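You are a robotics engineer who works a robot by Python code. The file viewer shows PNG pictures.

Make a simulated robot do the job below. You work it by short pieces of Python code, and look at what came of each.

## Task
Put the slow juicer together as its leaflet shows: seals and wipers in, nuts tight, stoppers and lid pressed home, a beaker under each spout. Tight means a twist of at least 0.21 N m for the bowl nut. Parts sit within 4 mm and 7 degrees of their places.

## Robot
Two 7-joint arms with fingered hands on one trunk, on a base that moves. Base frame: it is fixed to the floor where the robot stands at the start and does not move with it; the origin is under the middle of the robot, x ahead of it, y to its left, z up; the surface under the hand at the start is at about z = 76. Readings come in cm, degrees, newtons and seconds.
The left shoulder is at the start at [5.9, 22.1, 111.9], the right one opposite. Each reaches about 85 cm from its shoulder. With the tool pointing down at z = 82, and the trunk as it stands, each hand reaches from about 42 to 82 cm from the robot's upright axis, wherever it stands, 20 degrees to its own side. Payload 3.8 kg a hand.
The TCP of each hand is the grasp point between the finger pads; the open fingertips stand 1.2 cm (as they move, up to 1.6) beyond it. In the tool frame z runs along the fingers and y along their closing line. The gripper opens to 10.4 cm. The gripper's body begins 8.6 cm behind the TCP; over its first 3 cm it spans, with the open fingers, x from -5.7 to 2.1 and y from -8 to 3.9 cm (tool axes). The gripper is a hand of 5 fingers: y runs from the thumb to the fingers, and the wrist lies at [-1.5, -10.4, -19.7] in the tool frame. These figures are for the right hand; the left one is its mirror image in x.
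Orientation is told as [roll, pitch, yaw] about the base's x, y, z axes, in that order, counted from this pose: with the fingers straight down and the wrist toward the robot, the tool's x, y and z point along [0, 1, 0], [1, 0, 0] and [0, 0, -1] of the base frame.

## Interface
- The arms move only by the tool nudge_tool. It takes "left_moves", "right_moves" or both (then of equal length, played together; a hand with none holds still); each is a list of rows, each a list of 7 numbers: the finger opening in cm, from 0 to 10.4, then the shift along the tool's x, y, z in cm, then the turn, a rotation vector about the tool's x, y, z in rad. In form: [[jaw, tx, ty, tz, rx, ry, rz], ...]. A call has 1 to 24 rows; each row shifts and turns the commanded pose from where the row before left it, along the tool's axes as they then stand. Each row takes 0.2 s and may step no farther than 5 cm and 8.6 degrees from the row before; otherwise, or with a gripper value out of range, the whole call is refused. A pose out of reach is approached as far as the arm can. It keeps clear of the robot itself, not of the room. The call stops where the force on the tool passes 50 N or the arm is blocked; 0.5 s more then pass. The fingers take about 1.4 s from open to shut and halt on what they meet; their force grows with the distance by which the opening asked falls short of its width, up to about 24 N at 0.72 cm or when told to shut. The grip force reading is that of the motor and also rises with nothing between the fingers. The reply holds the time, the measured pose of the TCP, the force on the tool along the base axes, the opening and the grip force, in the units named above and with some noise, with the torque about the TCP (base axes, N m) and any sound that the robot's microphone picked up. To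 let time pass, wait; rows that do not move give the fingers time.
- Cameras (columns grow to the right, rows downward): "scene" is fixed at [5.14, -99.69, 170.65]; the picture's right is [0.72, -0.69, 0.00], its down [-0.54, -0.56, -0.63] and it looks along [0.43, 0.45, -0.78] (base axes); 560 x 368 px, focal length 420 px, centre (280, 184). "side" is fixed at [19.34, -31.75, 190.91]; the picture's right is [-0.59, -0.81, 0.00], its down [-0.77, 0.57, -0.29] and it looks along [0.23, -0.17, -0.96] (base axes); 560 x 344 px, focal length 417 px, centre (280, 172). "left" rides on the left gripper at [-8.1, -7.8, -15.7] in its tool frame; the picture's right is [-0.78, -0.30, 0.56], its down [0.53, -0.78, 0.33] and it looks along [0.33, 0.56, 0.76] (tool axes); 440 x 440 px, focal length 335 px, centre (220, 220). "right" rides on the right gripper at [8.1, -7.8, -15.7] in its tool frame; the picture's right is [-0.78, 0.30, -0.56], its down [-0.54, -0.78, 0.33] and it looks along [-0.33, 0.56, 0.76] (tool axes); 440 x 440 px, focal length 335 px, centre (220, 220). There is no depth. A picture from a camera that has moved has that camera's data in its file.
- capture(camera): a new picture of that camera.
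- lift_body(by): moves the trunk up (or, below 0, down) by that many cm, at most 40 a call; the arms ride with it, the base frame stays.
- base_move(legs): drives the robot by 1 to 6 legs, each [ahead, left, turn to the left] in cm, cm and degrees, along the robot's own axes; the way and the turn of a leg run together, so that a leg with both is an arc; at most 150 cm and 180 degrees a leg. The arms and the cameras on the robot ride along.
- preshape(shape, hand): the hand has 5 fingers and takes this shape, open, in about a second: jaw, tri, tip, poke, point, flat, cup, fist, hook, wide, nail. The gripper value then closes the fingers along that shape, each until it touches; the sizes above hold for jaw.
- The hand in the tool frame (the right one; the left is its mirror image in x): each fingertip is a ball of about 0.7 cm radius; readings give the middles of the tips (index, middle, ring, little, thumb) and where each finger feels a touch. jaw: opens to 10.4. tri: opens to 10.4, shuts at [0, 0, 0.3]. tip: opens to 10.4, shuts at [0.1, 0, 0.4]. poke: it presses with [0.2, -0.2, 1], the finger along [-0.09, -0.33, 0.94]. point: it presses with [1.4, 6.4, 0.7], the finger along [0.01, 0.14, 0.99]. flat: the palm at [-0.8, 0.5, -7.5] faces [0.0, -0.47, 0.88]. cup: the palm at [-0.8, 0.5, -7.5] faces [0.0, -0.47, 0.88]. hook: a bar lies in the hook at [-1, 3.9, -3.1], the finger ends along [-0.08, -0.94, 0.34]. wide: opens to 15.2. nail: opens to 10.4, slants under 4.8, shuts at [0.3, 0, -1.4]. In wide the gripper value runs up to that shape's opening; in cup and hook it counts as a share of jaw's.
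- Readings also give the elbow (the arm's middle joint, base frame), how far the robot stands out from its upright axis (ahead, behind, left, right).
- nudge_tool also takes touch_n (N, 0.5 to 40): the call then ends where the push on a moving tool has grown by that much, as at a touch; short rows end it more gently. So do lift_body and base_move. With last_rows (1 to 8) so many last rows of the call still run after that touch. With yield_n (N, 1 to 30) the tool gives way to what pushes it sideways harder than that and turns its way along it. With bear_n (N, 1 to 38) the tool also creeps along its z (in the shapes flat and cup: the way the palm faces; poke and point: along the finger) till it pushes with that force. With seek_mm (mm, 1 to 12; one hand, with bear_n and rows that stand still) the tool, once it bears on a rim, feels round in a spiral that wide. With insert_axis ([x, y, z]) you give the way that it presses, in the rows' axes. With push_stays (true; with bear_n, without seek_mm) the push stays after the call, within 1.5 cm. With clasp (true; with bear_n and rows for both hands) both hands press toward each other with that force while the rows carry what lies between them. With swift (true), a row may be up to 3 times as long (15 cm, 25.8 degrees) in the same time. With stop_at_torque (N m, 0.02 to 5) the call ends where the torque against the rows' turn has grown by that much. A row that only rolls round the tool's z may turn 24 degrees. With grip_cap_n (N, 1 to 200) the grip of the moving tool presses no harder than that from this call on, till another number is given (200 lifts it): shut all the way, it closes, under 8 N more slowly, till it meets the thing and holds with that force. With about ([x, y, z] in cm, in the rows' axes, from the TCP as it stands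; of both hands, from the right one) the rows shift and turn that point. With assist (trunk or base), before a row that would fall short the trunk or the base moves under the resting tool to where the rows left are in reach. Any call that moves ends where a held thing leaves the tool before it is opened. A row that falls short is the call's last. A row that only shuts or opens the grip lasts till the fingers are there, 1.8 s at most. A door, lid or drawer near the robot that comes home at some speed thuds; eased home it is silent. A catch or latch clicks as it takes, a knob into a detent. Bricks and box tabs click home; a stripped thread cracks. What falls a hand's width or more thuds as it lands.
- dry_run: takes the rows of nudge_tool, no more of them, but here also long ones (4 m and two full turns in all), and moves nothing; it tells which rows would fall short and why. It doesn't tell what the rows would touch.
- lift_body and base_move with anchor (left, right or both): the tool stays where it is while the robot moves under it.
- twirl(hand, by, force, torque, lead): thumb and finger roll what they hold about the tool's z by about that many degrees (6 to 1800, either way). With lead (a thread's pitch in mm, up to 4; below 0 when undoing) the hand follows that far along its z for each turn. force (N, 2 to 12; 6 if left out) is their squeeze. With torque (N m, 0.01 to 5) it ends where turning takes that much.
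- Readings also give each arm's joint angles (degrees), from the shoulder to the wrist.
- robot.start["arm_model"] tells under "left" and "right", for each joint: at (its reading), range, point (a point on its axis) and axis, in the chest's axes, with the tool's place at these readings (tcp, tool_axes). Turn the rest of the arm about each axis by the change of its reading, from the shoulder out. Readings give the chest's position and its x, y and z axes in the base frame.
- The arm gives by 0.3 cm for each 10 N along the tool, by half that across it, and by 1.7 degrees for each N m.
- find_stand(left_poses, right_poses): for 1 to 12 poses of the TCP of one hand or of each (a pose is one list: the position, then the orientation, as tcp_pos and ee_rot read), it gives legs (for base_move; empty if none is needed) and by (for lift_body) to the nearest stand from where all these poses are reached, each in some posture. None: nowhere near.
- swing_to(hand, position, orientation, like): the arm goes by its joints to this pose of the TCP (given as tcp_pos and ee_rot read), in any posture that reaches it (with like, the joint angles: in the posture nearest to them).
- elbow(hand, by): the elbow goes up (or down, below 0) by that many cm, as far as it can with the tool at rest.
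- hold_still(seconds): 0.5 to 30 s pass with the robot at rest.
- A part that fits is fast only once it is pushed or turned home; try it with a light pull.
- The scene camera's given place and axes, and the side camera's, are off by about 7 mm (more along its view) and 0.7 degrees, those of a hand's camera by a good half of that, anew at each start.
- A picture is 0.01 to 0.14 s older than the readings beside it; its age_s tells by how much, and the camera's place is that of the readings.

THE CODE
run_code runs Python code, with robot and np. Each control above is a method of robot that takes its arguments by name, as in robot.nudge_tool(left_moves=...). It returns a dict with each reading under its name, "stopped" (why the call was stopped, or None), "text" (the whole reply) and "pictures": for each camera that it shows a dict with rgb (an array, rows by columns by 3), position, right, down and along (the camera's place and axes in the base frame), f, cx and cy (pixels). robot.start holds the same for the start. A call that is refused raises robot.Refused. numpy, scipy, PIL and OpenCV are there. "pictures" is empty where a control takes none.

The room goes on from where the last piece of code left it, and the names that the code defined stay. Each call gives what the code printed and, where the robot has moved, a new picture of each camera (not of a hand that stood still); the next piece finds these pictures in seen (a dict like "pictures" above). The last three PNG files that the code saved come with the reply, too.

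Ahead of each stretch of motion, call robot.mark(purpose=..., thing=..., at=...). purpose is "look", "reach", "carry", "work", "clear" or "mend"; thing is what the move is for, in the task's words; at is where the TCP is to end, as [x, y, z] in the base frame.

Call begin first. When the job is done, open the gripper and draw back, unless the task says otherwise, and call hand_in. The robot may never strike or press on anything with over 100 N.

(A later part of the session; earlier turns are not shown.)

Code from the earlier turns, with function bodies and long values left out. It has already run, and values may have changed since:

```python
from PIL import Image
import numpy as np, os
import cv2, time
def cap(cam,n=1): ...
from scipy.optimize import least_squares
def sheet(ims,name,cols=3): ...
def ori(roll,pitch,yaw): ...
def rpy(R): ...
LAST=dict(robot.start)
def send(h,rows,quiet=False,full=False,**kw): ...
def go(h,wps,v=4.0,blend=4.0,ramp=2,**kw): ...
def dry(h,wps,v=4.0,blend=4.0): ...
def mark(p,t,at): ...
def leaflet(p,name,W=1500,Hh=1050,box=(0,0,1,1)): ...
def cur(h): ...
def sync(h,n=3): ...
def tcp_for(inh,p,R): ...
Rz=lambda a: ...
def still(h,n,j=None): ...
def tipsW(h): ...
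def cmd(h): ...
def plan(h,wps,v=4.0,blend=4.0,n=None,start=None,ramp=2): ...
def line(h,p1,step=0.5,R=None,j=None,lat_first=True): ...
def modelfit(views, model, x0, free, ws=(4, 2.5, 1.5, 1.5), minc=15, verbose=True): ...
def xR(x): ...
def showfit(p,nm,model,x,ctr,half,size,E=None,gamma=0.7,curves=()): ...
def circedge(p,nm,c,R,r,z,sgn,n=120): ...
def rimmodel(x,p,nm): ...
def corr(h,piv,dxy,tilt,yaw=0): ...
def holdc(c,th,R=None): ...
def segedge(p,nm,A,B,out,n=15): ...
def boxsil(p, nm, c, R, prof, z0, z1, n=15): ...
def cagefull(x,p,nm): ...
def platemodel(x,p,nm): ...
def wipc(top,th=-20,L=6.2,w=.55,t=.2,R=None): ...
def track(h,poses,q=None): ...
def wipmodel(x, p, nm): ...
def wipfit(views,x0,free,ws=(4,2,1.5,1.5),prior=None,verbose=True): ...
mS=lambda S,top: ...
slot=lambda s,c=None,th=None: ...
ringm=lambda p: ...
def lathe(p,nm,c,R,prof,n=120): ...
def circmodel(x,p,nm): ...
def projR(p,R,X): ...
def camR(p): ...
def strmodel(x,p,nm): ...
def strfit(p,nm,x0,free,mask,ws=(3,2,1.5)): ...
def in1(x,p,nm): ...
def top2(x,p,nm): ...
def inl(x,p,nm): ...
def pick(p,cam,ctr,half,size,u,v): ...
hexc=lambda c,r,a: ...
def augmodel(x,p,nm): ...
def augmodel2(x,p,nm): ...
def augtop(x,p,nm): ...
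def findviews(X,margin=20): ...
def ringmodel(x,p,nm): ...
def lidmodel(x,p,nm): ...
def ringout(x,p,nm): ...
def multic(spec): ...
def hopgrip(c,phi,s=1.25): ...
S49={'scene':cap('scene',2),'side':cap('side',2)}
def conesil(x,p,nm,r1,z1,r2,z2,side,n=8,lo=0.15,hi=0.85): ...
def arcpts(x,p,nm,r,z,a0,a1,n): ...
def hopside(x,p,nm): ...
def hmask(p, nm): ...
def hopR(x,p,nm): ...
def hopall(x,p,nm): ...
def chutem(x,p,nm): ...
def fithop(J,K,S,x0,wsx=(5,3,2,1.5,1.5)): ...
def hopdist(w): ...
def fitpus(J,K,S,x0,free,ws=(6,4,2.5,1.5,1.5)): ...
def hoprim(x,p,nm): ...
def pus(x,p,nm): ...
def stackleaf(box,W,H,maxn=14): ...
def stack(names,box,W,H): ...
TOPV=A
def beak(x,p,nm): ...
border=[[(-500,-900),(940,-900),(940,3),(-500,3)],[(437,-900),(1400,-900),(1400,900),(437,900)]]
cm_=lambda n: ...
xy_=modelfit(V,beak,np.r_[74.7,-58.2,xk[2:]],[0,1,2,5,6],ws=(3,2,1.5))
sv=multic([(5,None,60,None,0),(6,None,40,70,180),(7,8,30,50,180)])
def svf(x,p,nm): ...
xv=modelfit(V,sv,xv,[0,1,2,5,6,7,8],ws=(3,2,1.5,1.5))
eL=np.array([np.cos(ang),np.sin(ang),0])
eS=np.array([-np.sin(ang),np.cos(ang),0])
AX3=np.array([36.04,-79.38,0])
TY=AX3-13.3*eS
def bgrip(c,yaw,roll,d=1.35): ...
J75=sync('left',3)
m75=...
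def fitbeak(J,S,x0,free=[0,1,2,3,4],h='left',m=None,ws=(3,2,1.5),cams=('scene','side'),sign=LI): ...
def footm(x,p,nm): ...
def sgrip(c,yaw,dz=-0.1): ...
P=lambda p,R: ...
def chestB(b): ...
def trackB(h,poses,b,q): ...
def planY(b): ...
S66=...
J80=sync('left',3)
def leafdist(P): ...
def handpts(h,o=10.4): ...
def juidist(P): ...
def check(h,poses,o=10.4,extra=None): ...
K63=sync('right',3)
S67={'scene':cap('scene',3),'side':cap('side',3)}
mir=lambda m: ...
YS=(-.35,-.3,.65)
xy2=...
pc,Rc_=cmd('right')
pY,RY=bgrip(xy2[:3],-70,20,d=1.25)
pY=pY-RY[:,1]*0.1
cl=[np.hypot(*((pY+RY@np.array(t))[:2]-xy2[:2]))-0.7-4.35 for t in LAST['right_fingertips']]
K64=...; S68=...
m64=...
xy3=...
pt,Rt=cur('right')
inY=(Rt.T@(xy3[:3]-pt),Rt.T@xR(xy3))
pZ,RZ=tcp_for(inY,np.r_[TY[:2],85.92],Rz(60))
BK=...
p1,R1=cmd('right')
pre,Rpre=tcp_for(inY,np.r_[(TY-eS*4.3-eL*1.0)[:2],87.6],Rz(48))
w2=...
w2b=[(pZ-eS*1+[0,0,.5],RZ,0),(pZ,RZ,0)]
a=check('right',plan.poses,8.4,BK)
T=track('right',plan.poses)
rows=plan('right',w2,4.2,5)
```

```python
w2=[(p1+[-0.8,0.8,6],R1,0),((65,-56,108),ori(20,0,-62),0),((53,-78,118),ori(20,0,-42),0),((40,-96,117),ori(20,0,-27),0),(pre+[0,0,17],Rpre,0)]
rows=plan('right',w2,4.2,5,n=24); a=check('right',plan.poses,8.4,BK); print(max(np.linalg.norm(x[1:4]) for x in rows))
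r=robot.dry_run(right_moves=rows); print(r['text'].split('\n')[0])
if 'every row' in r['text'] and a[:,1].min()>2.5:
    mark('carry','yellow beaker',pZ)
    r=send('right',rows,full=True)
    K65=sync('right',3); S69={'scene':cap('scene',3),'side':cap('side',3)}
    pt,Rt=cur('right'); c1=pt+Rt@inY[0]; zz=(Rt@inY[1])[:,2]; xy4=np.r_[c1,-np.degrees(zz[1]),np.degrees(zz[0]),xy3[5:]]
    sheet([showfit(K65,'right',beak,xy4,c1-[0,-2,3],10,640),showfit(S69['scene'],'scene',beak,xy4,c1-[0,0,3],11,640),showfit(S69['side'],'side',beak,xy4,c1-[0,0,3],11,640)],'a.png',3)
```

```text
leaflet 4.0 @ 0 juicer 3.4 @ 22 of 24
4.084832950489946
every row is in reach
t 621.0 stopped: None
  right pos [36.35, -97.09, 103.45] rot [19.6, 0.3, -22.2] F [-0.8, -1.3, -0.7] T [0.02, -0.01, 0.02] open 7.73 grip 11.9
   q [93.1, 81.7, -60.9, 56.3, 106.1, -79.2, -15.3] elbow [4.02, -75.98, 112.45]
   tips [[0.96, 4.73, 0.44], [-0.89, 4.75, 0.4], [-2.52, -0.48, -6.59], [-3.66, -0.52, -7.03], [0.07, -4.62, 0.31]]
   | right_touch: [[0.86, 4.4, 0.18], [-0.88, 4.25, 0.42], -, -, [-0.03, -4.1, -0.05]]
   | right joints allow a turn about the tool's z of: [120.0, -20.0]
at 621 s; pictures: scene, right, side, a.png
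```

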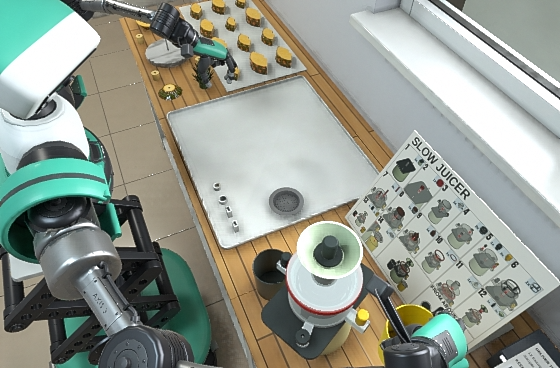

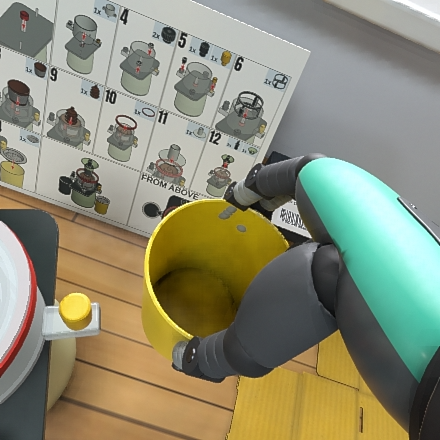

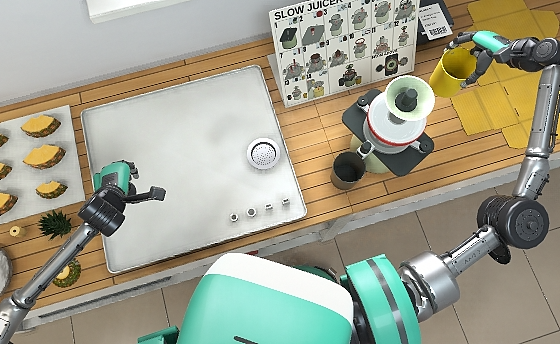

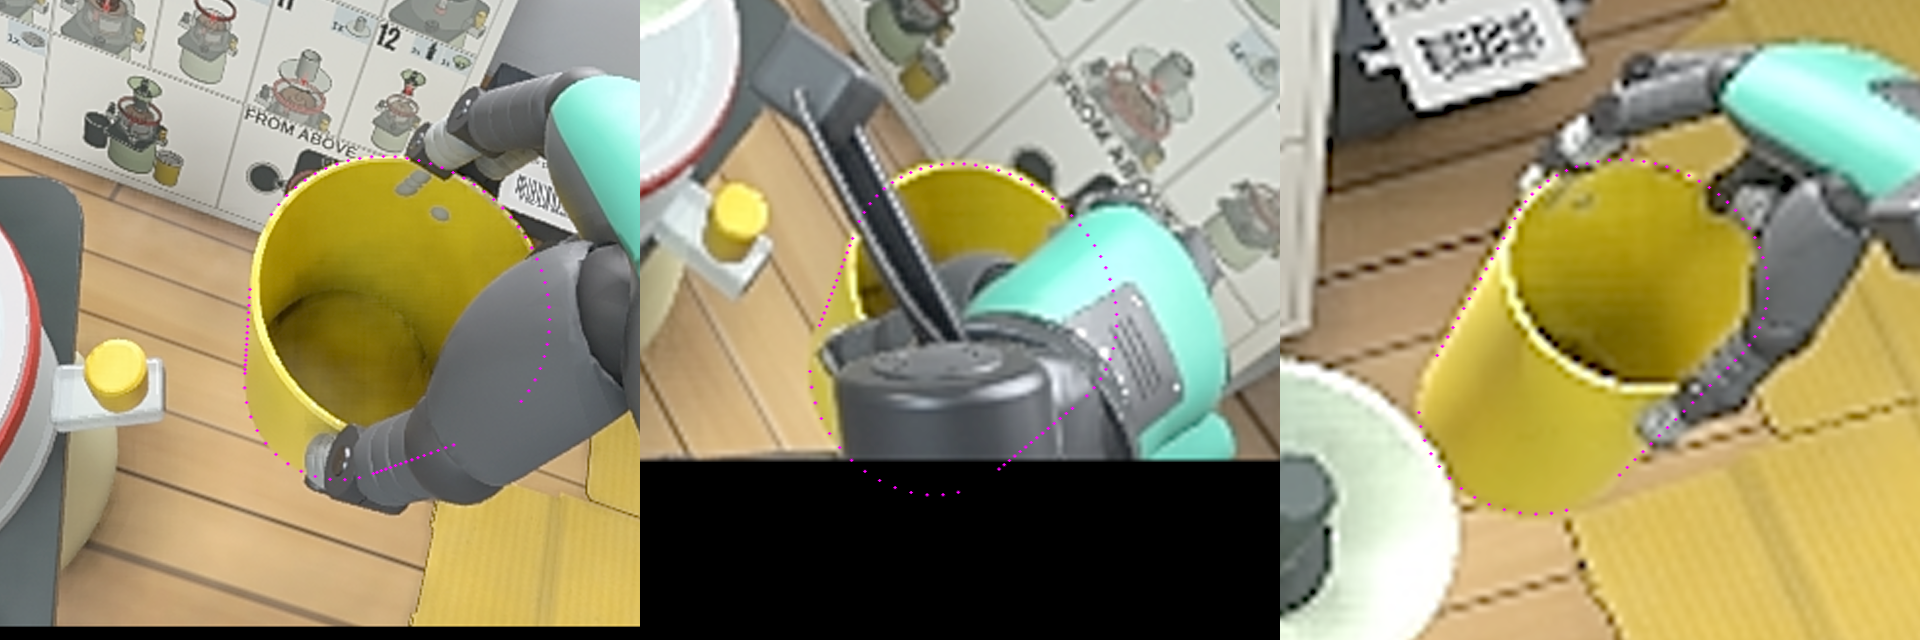

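```python
xy5=modelfit([(K65,'right',dict(minc=10,sign=YS,mask=[m64])),(S69['side'],'side',dict(minc=10,sign=YS,ws=.5,wt=.7))],beak,xy4,[0,1,2,3,4],ws=(3,2,1.5))
print(np.round(xy4[:5],2))
pt,Rt=cur('right'); pc,Rc_=cmd('right'); print(pt,pc)
pZ,RZ=tcp_for(inY,np.r_[TY[:2],85.92],Rz(58))
pre,Rpre=tcp_for(inY,np.r_[(TY-eS*4.2-eL*0.8)[:2],87.6],Rz(50))
w3=[(pre,Rpre,0),(pZ-eS*1.2+[0,0,.6],RZ,0),(pZ+[0,0,.45],RZ,0)]
rows=plan('right',w3,1.9,2); a=check('right',plan.poses,8.4,BK); print(len(rows),np.round(a[:,1],1))
r=robot.dry_run(right_moves=rows); print(r['text'].split('\n')[0])
if 'every row' in r['text'] and a[:,1].min()>1.2 and np.abs(xy5[:3]-xy4[:3]).max()<0.5:
    r=send('right',rows,full=True)
    K66=sync('right',3); S70={'scene':cap('scene',3),'side':cap('side',3)}
    pt,Rt=cur('right'); c1=pt+Rt@inY[0]; zz=(Rt@inY[1])[:,2]; xy6=np.r_[c1,-np.degrees(zz[1]),np.degrees(zz[0]),xy3[5:]]; print(np.round(xy6[:5],2),TY)
    ends=np.array([AX3-eS*10.75+eL*a_+[0,0,z] for a_,z in ((-1.4,89.9),(1.4,89.9),(1.4,92),(-1.4,92),(-1.4,89.9))])
    sheet([showfit(K66,'right',beak,xy6,c1-[0,-2,1],10,640,curves=[ends]),showfit(S70['scene'],'scene',beak,xy6,c1-[0,0,1],11,640,curves=[ends]),showfit(S70['side'],'side',beak,xy6,c1-[0,0,1],11,640)],'a.png',3)
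```

```text
[ 36.52 -97.19 104.62  -0.13   0.18   4.35   3.86  -9.91] n 63 med 0.18
[ 36.5  -97.16 104.77  -0.15   0.18]
[ 36.36 -97.09 103.5 ] [ 36.51 -96.93 103.33]
leaflet 10.9 @ 9 juicer 1.4 @ 13 of 14
14 [3.4 3.2 3.  3.1 2.8 2.8 2.8 2.5 2.5 2.8 3.  2.9 1.8 1.4]
every row is in reach
t 624.2 stopped: None
  right pos [37.13, -92.6, 85.17] rot [19.5, 0.1, -12.1] F [0.0, -0.5, -0.8] T [0.03, -0.03, 0.01] open 7.73 grip 11.8
   q [66.6, 84.7, -67.9, 64.5, 130.0, -56.5, -35.7] elbow [2.22, -75.71, 109.69]
   tips [[0.96, 4.73, 0.44], [-0.89, 4.75, 0.4], [-2.52, -0.48, -6.59], [-3.66, -0.52, -7.03], [0.07, -4.62, 0.31]]
   | right_touch: [[0.72, 4.39, 0.1], [-0.87, 4.43, 0.39], -, -, [-0.03, -4.04, 0.01]]
   | right joints allow a turn about the tool's z of: [150.0, -30.0]
[ 37.25 -92.7   86.47  -0.23   0.1 ] [ 37.22 -92.63   0.  ]
at 624 s; pictures: scene, right, side, a.png
```

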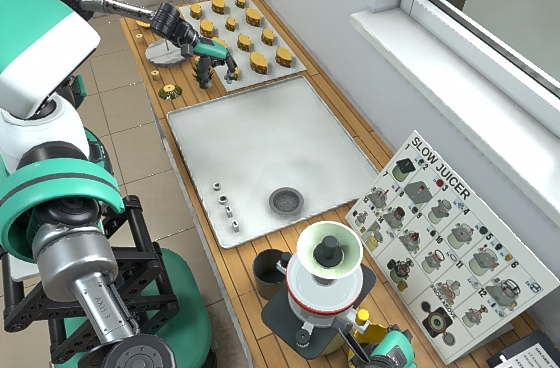

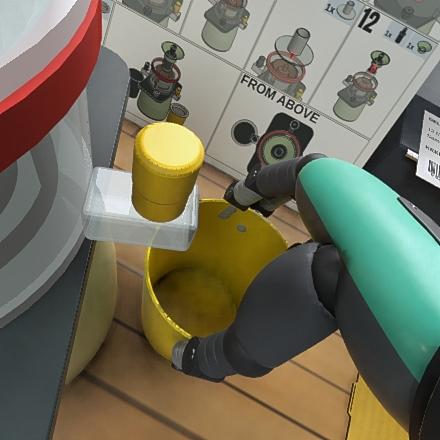

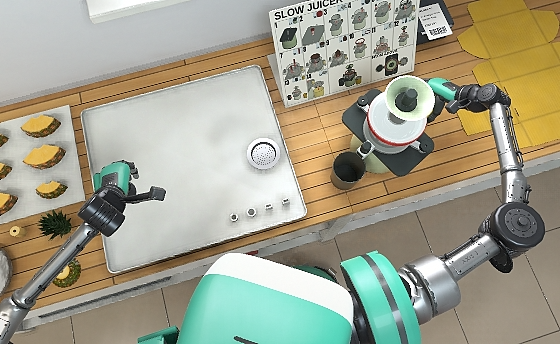

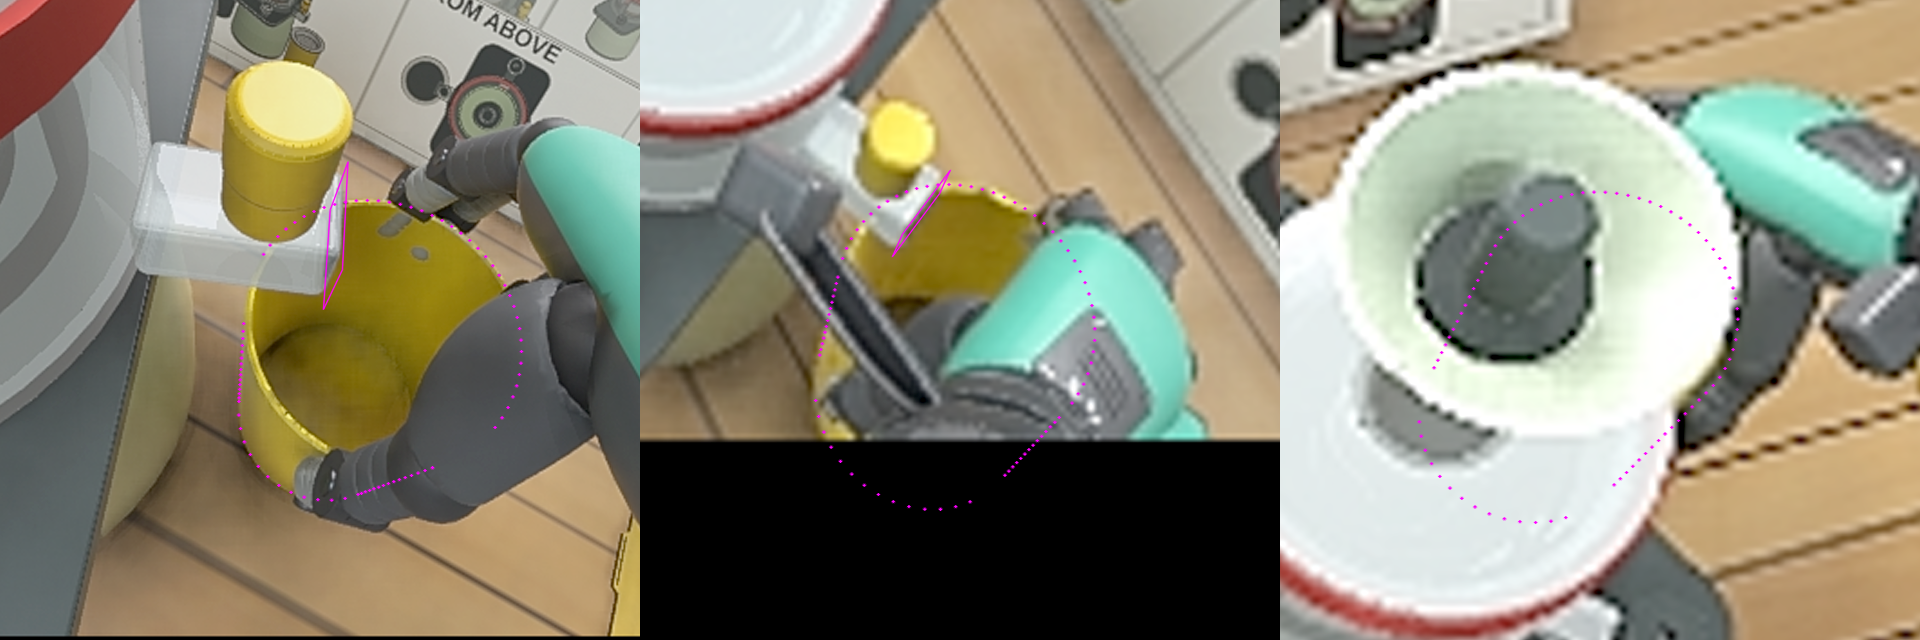

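```python
K66b=cap('right',8); K66b['dp']=K66['dp']
box=(0.67,0.725,0.97,0.985); W=int(0.30*41.98*140); H=int(0.26*29.99*140)
A=leaflet(K66b,'right',W,H,box).astype(np.float32)
Image.fromarray(np.clip(255*(A/np.percentile(A,90)*0.9).clip(0,1)**0.65,0,255).astype(np.uint8)).save('a.png')
def fitc(img,c,r,a0,a1,w=14,sgn=1):
    g=cv2.GaussianBlur(img.mean(2),(0,0),2); c=np.array(c,float)
    for it in range(4):
        P=[]
        for a in np.radians(np.linspace(a0,a1,80)):
            u=np.array([np.cos(a),np.sin(a)]); s=np.arange(-w,w+.1,.5); q=(c+np.outer(r+s,u)).astype(np.float32)
            v=cv2.remap(g,q[None,:,0],q[None,:,1],cv2.INTER_LINEAR)[0]
            d=-v if sgn==0 else sgn*np.gradient(v); P.append(c+(r+s[np.argmax(d)])*u)
        P=np.array(P); f=least_squares(lambda y:np.hypot(*(P-y[:2]).T)-y[2],[*c,r],loss='cauchy',f_scale=1.5).x; c=f[:2]; r=f[2]
    return np.round(f,1)
print('black floor',fitc(TOPV,(303,553),145,50,310))
print('black rim',fitc(TOPV,(303,553),185,50,310,10,0))
print('sieve rim',fitc(TOPV,(1411,545),198,-130,130,14,0))
print('sieve in',fitc(TOPV,(1411,545),148,-130,130,14,0))
print('pusher',fitc(TOPV,(852,548),100,0,360,20,1))
print('nut far',fitc(TOPV,(858,132),35,0,360,14,0),'nut near',fitc(TOPV,(980,945),35,0,360,14,0))
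g=TOPV.mean(2)
for x in (700,1000): 
    d=np.gradient(cv2.GaussianBlur(g,(0,0),2)[:,x]); print('plate y',np.argmin(d[:200]),900+np.argmax(d[900:1060]))
for y in (220,900):
    d=np.gradient(cv2.GaussianBlur(g,(0,0),2)[y]); print('plate x',500+np.argmin(d[500:650]),1080+np.argmax(d[1080:1220]))
xy7=modelfit([(K66b,'right',dict(minc=10,sign=YS,mask=[m64,[(80,110),(205,110),(205,255),(80,255)]]))],beak,xy6,[0,1],ws=(3,2,1.5))
```

```text
black floor [302.  555.1 149.3]
black rim [303.3 554.9 178.1]
sieve rim [1413.4  543.   189. ]
sieve in [1411.2  544.   143.4]
pusher [845.4 556.4 103.6]
nut far [856.8 131.4  30.4] nut near [977.5 940.6  30. ]
plate y 67 1031
plate y 64 1028
plate x 561 1148
plate x 558 1144
[ 37.29 -92.75  86.47  -0.23   0.1    4.35   3.86  -9.91] n 7 med 0.13
at 624 s; pictures: a.png
```

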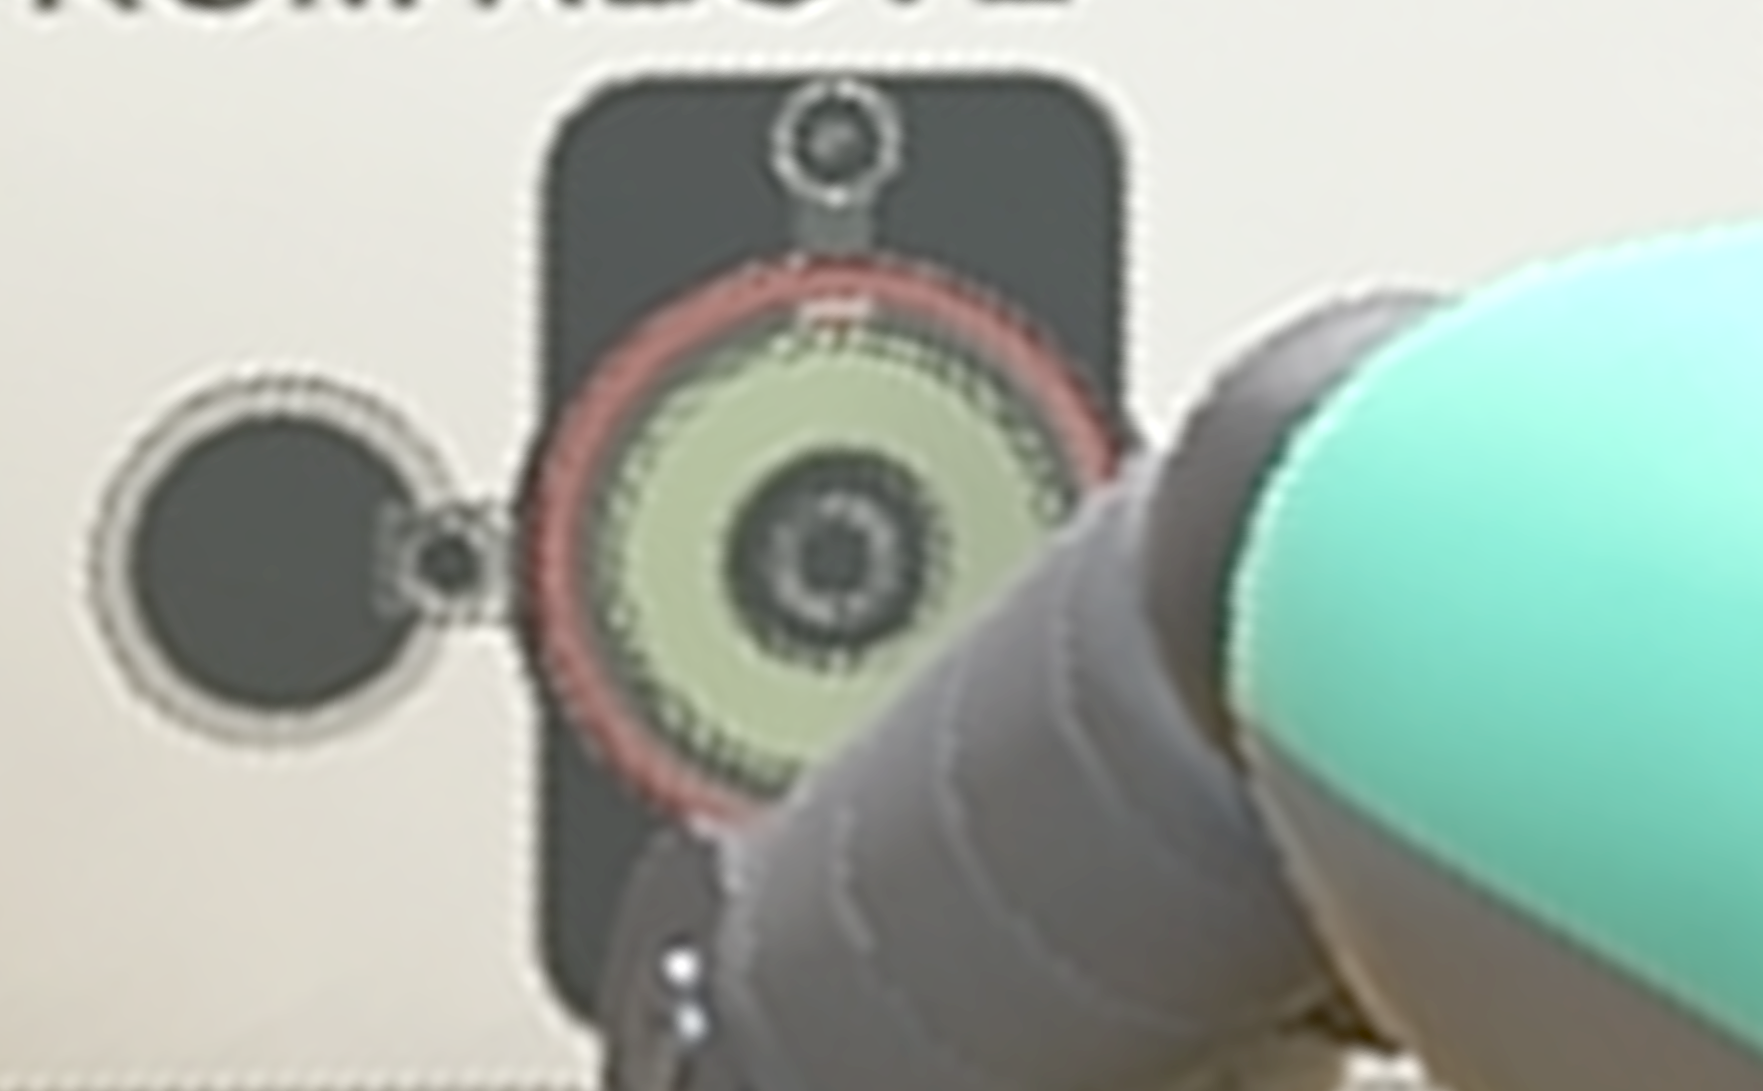

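```python
p1,R1=cmd('right')
r=send('right',line('right',p1+[0,0,-0.56],step=0.14)+still('right',2,0),full=True,touch_n=3)
mark('clear','yellow beaker',(37,-98,100))
r=send('right',[[10.4,0,0,0,0,0,0]],full=True)
K67=sync('right',3); S71={'scene':cap('scene',3),'side':cap('side',3)}
mS=[(80,105),(208,105),(208,255),(80,255)]
xy8=modelfit([(K67,'right',dict(minc=8,mask=[mir(m75),mS]))],beak,np.r_[xy6[:2],85.92,0,0,xy6[5:]],[0,1],ws=(3,2,1.5))
sheet([showfit(K67,'right',beak,xy8,xy8[:3]-[0,-1,2],8,800),showfit(S71['scene'],'scene',beak,xy8,xy8[:3]-[0,0,1],11,800)],'a.png',2)
_h0=handpts
def handpts(h,o=10.4):
    sx=1 if h=='right' else -1
    E=[(2.3,y,z) for y in np.linspace(-6,4,8) for z in(-7,-9,-11,-13)]+[(8.1*s+1*(1-s),-7.8*s-10.4*(1-s),-15.7*s-19.7*(1-s)) for s in(.3,.5,.7)]
    return np.vstack([_h0(h,o),np.array(E)*[sx,1,1]])
def vgrip(c,yaw,roll,dz=0.42):
    R=ori(roll,0,yaw); return np.array([c[0],c[1],c[2]-dz])-R[:,2]*0.36,R
for roll in (5,8,11):
  for yw in (0,8,16):
    pW,RW=vgrip(np.r_[TY[:2],86.12],yw,roll); print(roll,yw,end=' '); check('right',[(pW,RW),(pW+[0,0,1.8],RW)])
```

```text
t 625.8 stopped: None
  right pos [36.93, -92.66, 84.64] rot [19.6, 0.2, -12.1] F [-0.3, 0.9, -0.7] T [0.02, 0.0, -0.02] open 7.73 grip 12.3
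   q [66.0, 84.3, -68.0, 63.9, 130.7, -56.2, -36.6] elbow [2.53, -75.28, 109.45]
   tips [[0.96, 4.73, 0.44], [-0.89, 4.75, 0.4], [-2.52, -0.48, -6.59], [-3.66, -0.52, -7.03], [0.07, -4.62, 0.31]]
   | left_mean force: [-0.07, 0.19, 0.17]
   | right_mean force: [-0.11, -0.05, -0.56]
   | right_touch: [[0.82, 4.42, 0.11], [-0.97, 4.43, 0.41], -, -, [-0.04, -4.01, -0.02]]
   | right joints allow a turn about the tool's z of: [140.0, -30.0]
t 627.5 stopped: None
  right pos [36.93, -92.66, 84.67] rot [19.5, 0.1, -12.1] F [0.2, 0.2, 0.5] T [0.01, 0.01, 0.02] open 10.1 grip 0.1
   q [66.0, 84.4, -68.0, 63.9, 130.6, -56.2, -36.6] elbow [2.53, -75.28, 109.45]
   tips [[0.92, 5.77, 0.29], [-0.88, 5.94, 0.33], [-2.48, -0.72, -5.57], [-3.63, -0.75, -6.33], [-0.06, -6.04, 0.06]]
   | left_mean force: [0.19, 0.05, 0.09]
   | right_mean force: [0.02, -0.11, -0.2]
   | right joints allow a turn about the tool's z of: [140.0, -30.0]
[ 37.01 -92.78  85.92   0.     0.     4.35   3.86  -9.91] n 23 med 0.18
5 0 leaflet 11.9 @ 0 juicer 1.1 @ 0 of 2
5 8 leaflet 12.0 @ 0 juicer 1.1 @ 0 of 2
5 16 leaflet 12.2 @ 0 juicer 1.1 @ 0 of 2
8 0 leaflet 11.8 @ 0 juicer 1.5 @ 0 of 2
8 8 leaflet 12.0 @ 0 juicer 1.5 @ 0 of 2
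8 16 leaflet 12.2 @ 0 juicer 1.4 @ 0 of 2
11 0 leaflet 11.8 @ 0 juicer 1.9 @ 0 of 2
11 8 leaflet 11.9 @ 0 juicer 1.9 @ 0 of 2
11 16 leaflet 12.2 @ 0 juicer 1.8 @ 0 of 2
at 627 s; pictures: scene, right, side, a.png
```

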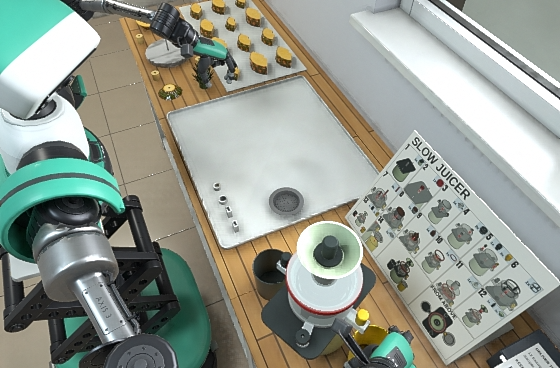

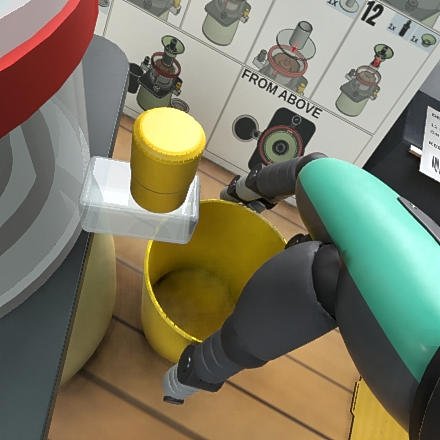

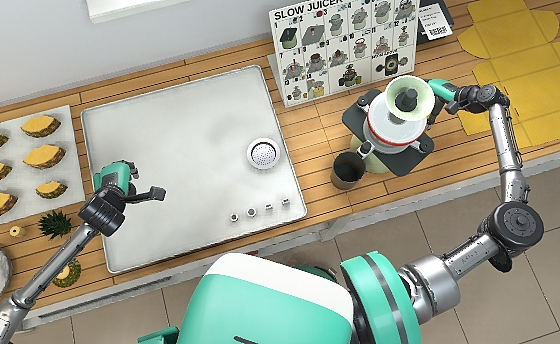

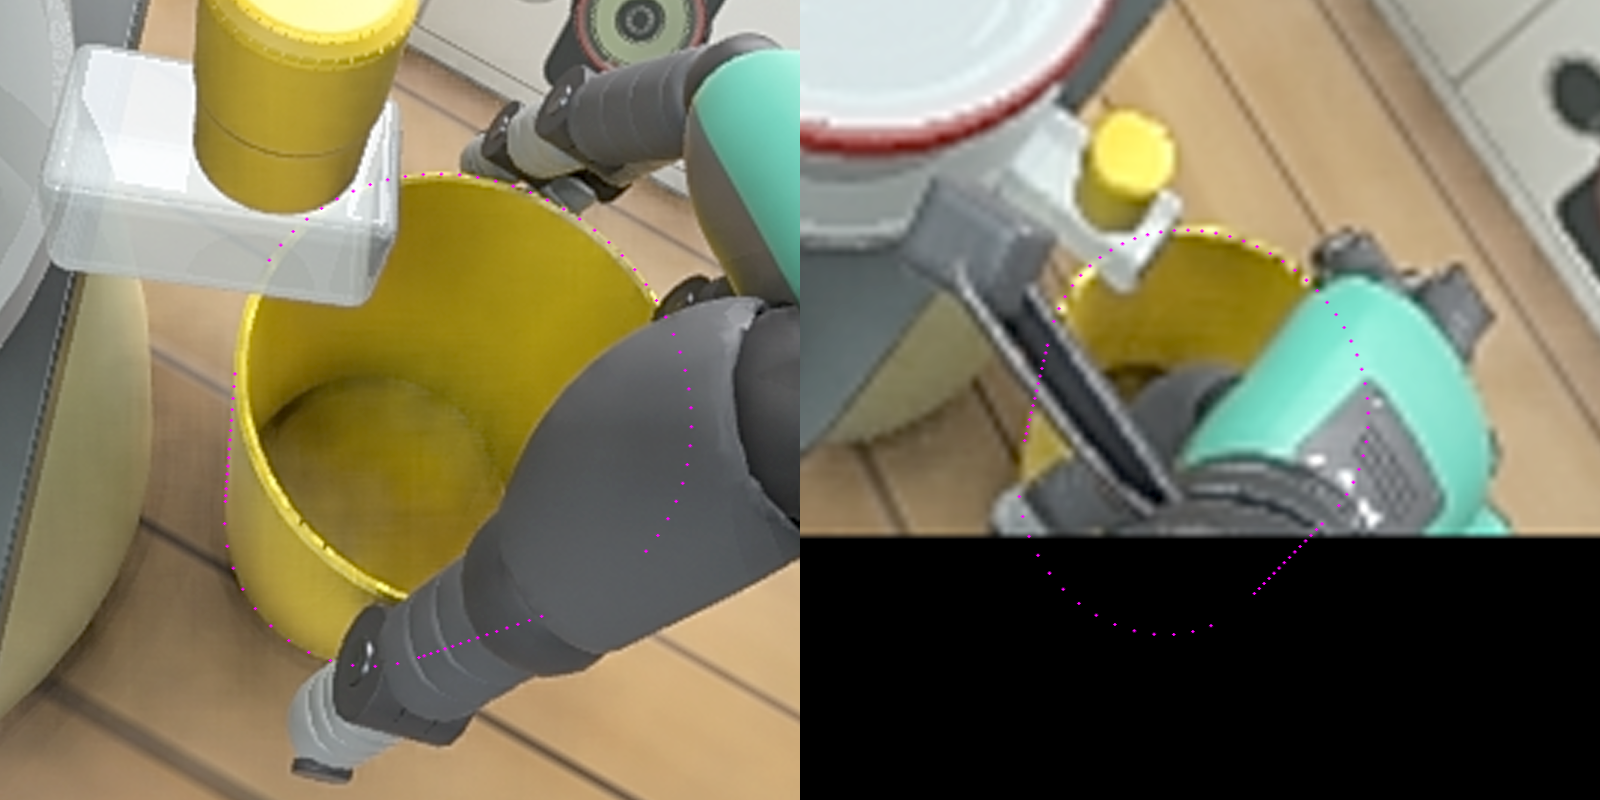

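```python
xv2=modelfit([(J80,'left',dict(minc=10,mask=border)),(J75,'left',dict(minc=10,mask=border))]+[(S66[k],k,dict(minc=10,ws=.5,wt=.6)) for k in('scene','side')],sv,xv,[0,1,2,5],ws=(3,2,1.5,1.5))
YB=xy8[:3].copy()
pV,RV=vgrip(xv2[:3],-20,7); print(pV)
p1,R1=cmd('right')
w4=[(p1-R1[:,2]*5,R1,10.4),((36,-96.3,103),ori(14,0,-16),10.4),((39,-90,117.5),ori(9,0,-18),10.4),((50,-62,116),RV,10.4),((53.5,-52,98),RV,10.4),(pV+[0,0,4.0],RV,10.4)]
r=dry('right',w4+[(pV,RV,10.4)],v=4,blend=5)
_=plan('right',w4,2,4); a=check('right',plan.poses); print(np.round(a[::2,1],1))
T=track('right',plan.poses); print('wrist dist',max(np.linalg.norm(t[3][5]-t[3][1]) for t in T),min(np.linalg.norm(t[3][5]-t[3][1]) for t in T))
rows=plan('right',w4,4.6,4); print(len(rows))
for p,R in plan.poses[:3]:
    w=[p+R@np.array(t) for t in LAST['right_fingertips']]; print(np.round(p,1),[(round(np.hypot(*(a[:2]-YB[:2]))-5.05,1),round(a[2]-86.6,1)) for a in (w[0],w[1],w[4])])
```

```text
[ 53.81 -51.29  77.97   0.     0.     4.77   3.61   3.24  -1.17] n 395 med 0.22
[ 53.8  -51.33  77.91]
29 rows: every row is in reach
leaflet 11.3 @ 0 juicer 2.3 @ 0 of 54
[ 2.3  4.   4.2  5.3  8.1  9.   8.3  7.   6.9  7.6  6.6  5.4  5.5  7.3  8.9 11.7 14.8 16.6 17.  17.8 17.6 18.3 18.2 16.8 15.9 14.8 14.2]
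wrist dist 56.58851834463029 36.539500696108874
25
[ 37.  -92.9  85.5] [(np.float64(0.8), np.float64(-1.0)), (np.float64(0.9), np.float64(-1.7)), (np.float64(1.0), np.float64(-1.1))]
[ 36.8 -93.8  88.2] [(np.float64(0.7), np.float64(1.6)), (np.float64(1.2), np.float64(0.9)), (np.float64(1.1), np.float64(1.5))]
[ 36.6 -94.7  92.5] [(np.float64(0.8), np.float64(5.9)), (np.float64(1.5), np.float64(5.3)), (np.float64(1.3), np.float64(5.9))]
at 627 s; pictures: scene, side
```

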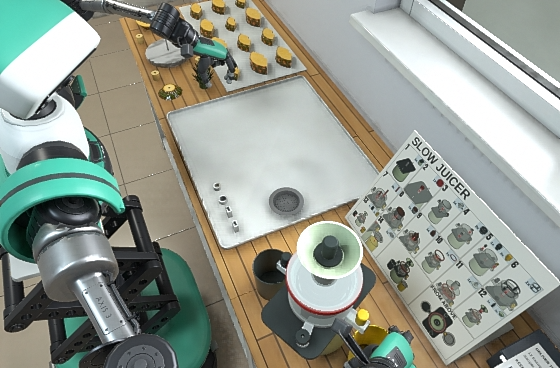

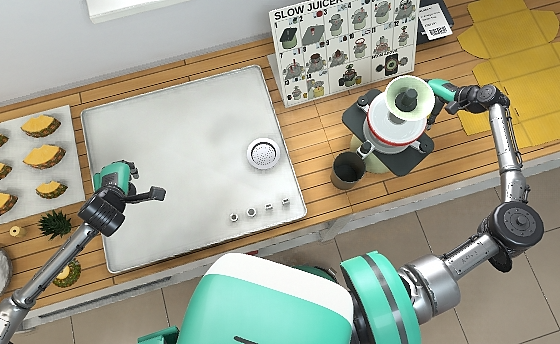

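```python
r=go('right',[(p1-R1[:,2]*4,R1,10.4)],v=1.5,quiet=True)
w4=[((36.2,-96.3,103),ori(14,0,-16),10.4),((39,-90,117.5),ori(9,0,-18),10.4),((50,-62,116),RV,10.4),((53.5,-52,98),RV,10.4),(pV+[0,0,4.0],RV,10.4)]
rows=plan('right',w4,4.6,5,n=24); a=check('right',plan.poses); print(max(np.linalg.norm(x[1:4]) for x in rows))
rd=robot.dry_run(right_moves=rows); print(rd['text'].split('\n')[0])
if 'every row' in rd['text'] and a[:,1].min()>2.5:
    mark('reach','sieve',pV)
    r=send('right',rows,full=True)
    K68=sync('right',3); S72={'scene':cap('scene',3),'side':cap('side',3)}
    sheet([showfit(K68,'right',sv,xv2,xv2[:3]+[0,0,1],8,640),showfit(S72['scene'],'scene',sv,xv2,xv2[:3]+[0,0,2],10,640),showfit(S72['scene'],'scene',beak,xy8,xy8[:3],10,640)],'a.png',3)
```

```text
leaflet 12.0 @ 23 juicer 4.0 @ 1 of 24
4.520168257891487
every row is in reach
t 633.8 stopped: None
  right pos [54.0, -51.43, 82.13] rot [6.9, 0.1, -19.9] F [0.3, 0.7, 0.0] T [0.01, 0.01, 0.02] open 10.1 grip 0.0
   q [76.9, 52.0, -82.4, 115.7, 39.5, -66.9, 75.2] elbow [17.61, -72.43, 104.32]
   tips [[0.92, 5.77, 0.29], [-0.88, 5.94, 0.33], [-2.53, -0.71, -5.49], [-3.72, -0.86, -6.2], [-0.06, -6.04, 0.06]]
   | right joints allow a turn about the tool's z of: [120.0, -210.0]
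at 634 s; pictures: scene, right, side, a.png
```

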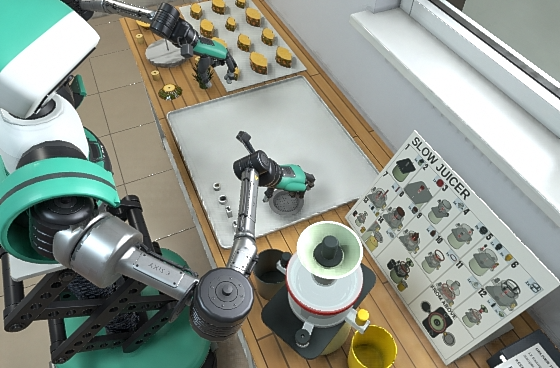

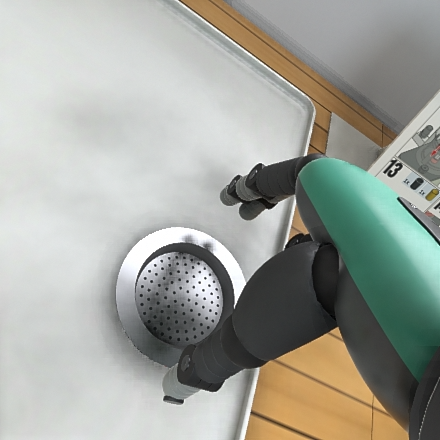

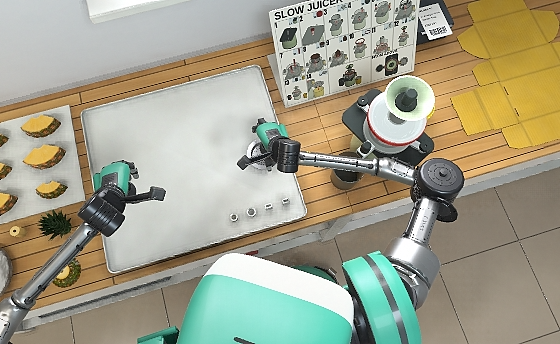

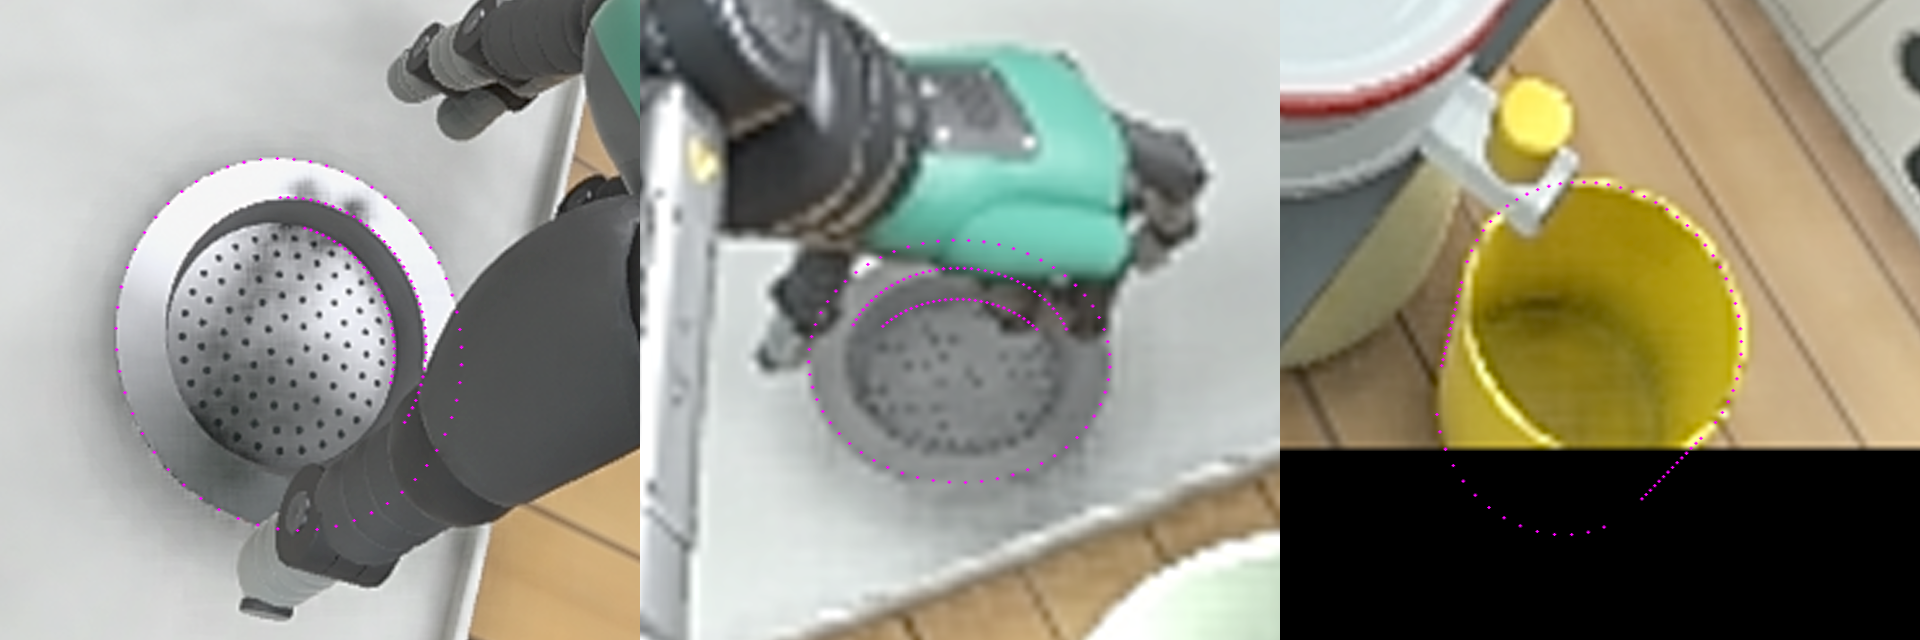

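```python
xv3=modelfit([(K68,'right',dict(minc=10,mask=[mir(m75)])),(J80,'left',dict(minc=10,mask=border,wt=.7)),(J75,'left',dict(minc=10,mask=border,wt=.7))]+[(S66[k],k,dict(minc=10,ws=.5,wt=.5)) for k in('scene','side')],sv,xv2,[0,1,2,5],ws=(2,1.5,1.5))
xv4=modelfit([(K68,'right',dict(minc=10,mask=[mir(m75)]))],sv,xv3,[0,1],ws=(2,1.5))
pt,Rt=cur('right'); pc,Rc_=cmd('right'); print(pt,pc)
pV,RV=vgrip(np.r_[xv4[:2],77.85],-20,7,dz=0.45); pV=pV+RV[:,1]*0.05
cl=[np.hypot(*((pV+RV@np.array(t))[:2]-xv4[:2]))-0.7-4.78 for t in LAST['right_fingertips']]; print(pV,np.round(cl,2))
if min(cl[0],cl[1],cl[4])>0.3:
    tg=pV+np.r_[(pc-pt)[:2]*0.3,0]
    r=go('right',[(tg+[0,0,2.5],RV,10.4),(tg+[0,0,0.03],RV,10.4)],v=1.1,blend=1,full=True)
    K69=sync('right',2); pt,Rt=cur('right')
    print([ (round(np.hypot(*(a[:2]-xv4[:2]))-5.48,2),round(a[2],2)) for a in np.array(tipsW('right'))[[0,1,4]]])
    sheet([showfit(K69,'right',sv,xv4,xv4[:3],7,800)],'a.png',3)
```

```text
[ 53.81 -51.3   77.95   0.     0.     4.77   3.61   3.24  -1.17] n 497 med 0.17
[ 53.81 -51.3   77.95   0.     0.     4.77   3.61   3.24  -1.17] n 102 med 0.24
[ 53.88 -51.44  82.09] [ 53.78 -51.3   81.91]
[ 53.84 -51.36  77.76] [ 0.41  0.57 -2.19 -0.92  0.51]
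t 635.6 stopped: None
  right pos [53.9, -51.15, 77.86] rot [7.0, 0.0, -19.9] F [-0.6, -0.3, 0.5] T [0.03, 0.0, 0.04] open 10.1 grip 0.0
   q [72.4, 50.6, -84.0, 112.7, 33.9, -63.2, 77.0] elbow [17.51, -72.17, 102.44]
   tips [[0.92, 5.77, 0.29], [-0.88, 5.94, 0.33], [-2.53, -0.71, -5.49], [-3.72, -0.86, -6.2], [-0.06, -6.04, 0.06]]
   | right joints allow a turn about the tool's z of: [120.0, -210.0]
[(np.float64(0.44), np.float64(77.65)), (np.float64(0.57), np.float64(77.39)), (np.float64(0.5), np.float64(77.74))]
at 636 s; pictures: scene, right, side, a.png
```

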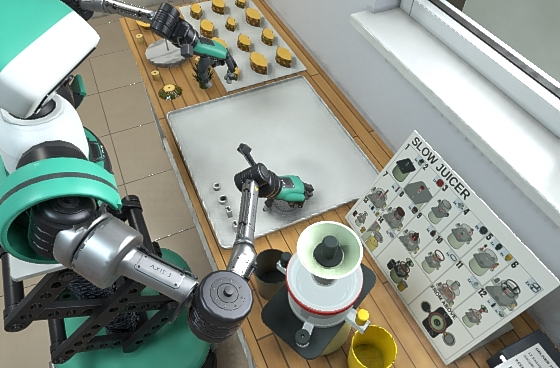

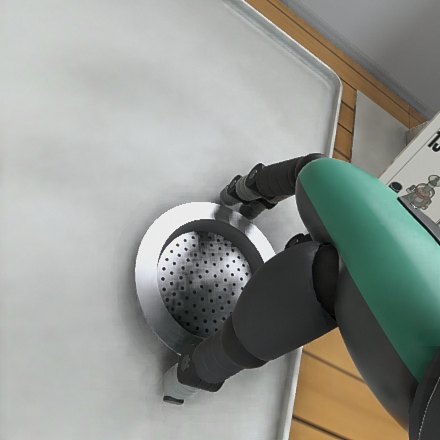

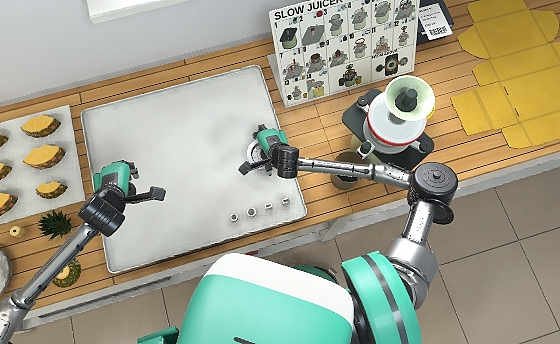

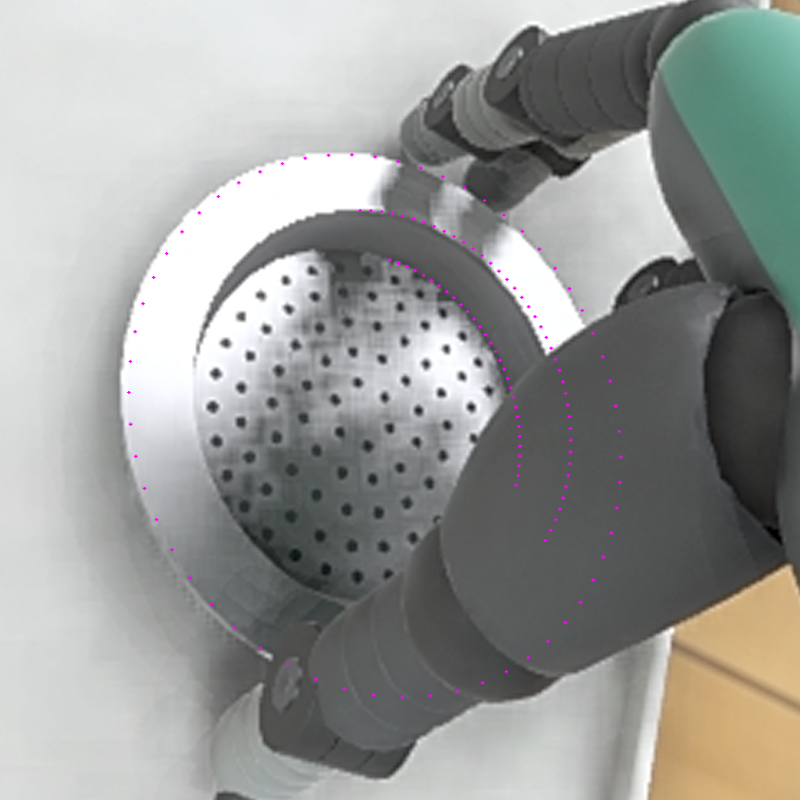

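```python
p1,R1=cmd('right')
rows=line('right',p1+[0,0,-0.12],step=0.2,j=10.4)+still('right',5,0)
r=send('right',rows,grip_cap_n=9,full=True)
K70=sync('right',3)
pt,Rt=cur('right')
m70r=[(440,150),(300,145),(250,165),(222,185),(222,203),(250,215),(275,222),(285,240),(240,300),(228,322),(185,338),(168,350),(168,392),(220,395),(440,440)]
xv5=modelfit([(K70,'right',dict(minc=10,mask=[m70r]))],sv,xv4,[0,1,3,4],ws=(4,3,2,1.5))
sheet([showfit(K70,'right',sv,xv5,xv5[:3],7,800)],'a.png',3)
```

```text
t 637.4 stopped: None
  right pos [53.92, -51.15, 77.88] rot [7.0, 0.0, -19.9] F [-0.1, 1.1, 0.7] T [0.0, -0.02, -0.03] open 8.76 grip 8.9
   q [72.4, 50.5, -84.0, 112.6, 33.9, -63.2, 77.0] elbow [17.34, -71.96, 102.46]
   tips [[0.88, 4.91, 0.44], [-0.86, 4.76, 0.37], [-2.52, -0.7, -6.05], [-3.52, -0.65, -6.56], [-0.07, -5.56, 0.26]]
   | left_mean force: [-0.13, 0.1, -0.03]
   | right_mean force: [0.04, 0.02, 0.94]
   | right_touch: [[0.85, 4.48, -0.02], [-0.99, 4.6, 0.02], -, -, [-0.1, -4.91, -0.01]]
   | right joints allow a turn about the tool's z of: [120.0, -210.0]
[ 53.73 -51.27  77.95  -0.76  -1.6    4.77   3.61   3.24  -1.17] n 62 med 0.17
at 637 s; pictures: scene, right, side, a.png
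```

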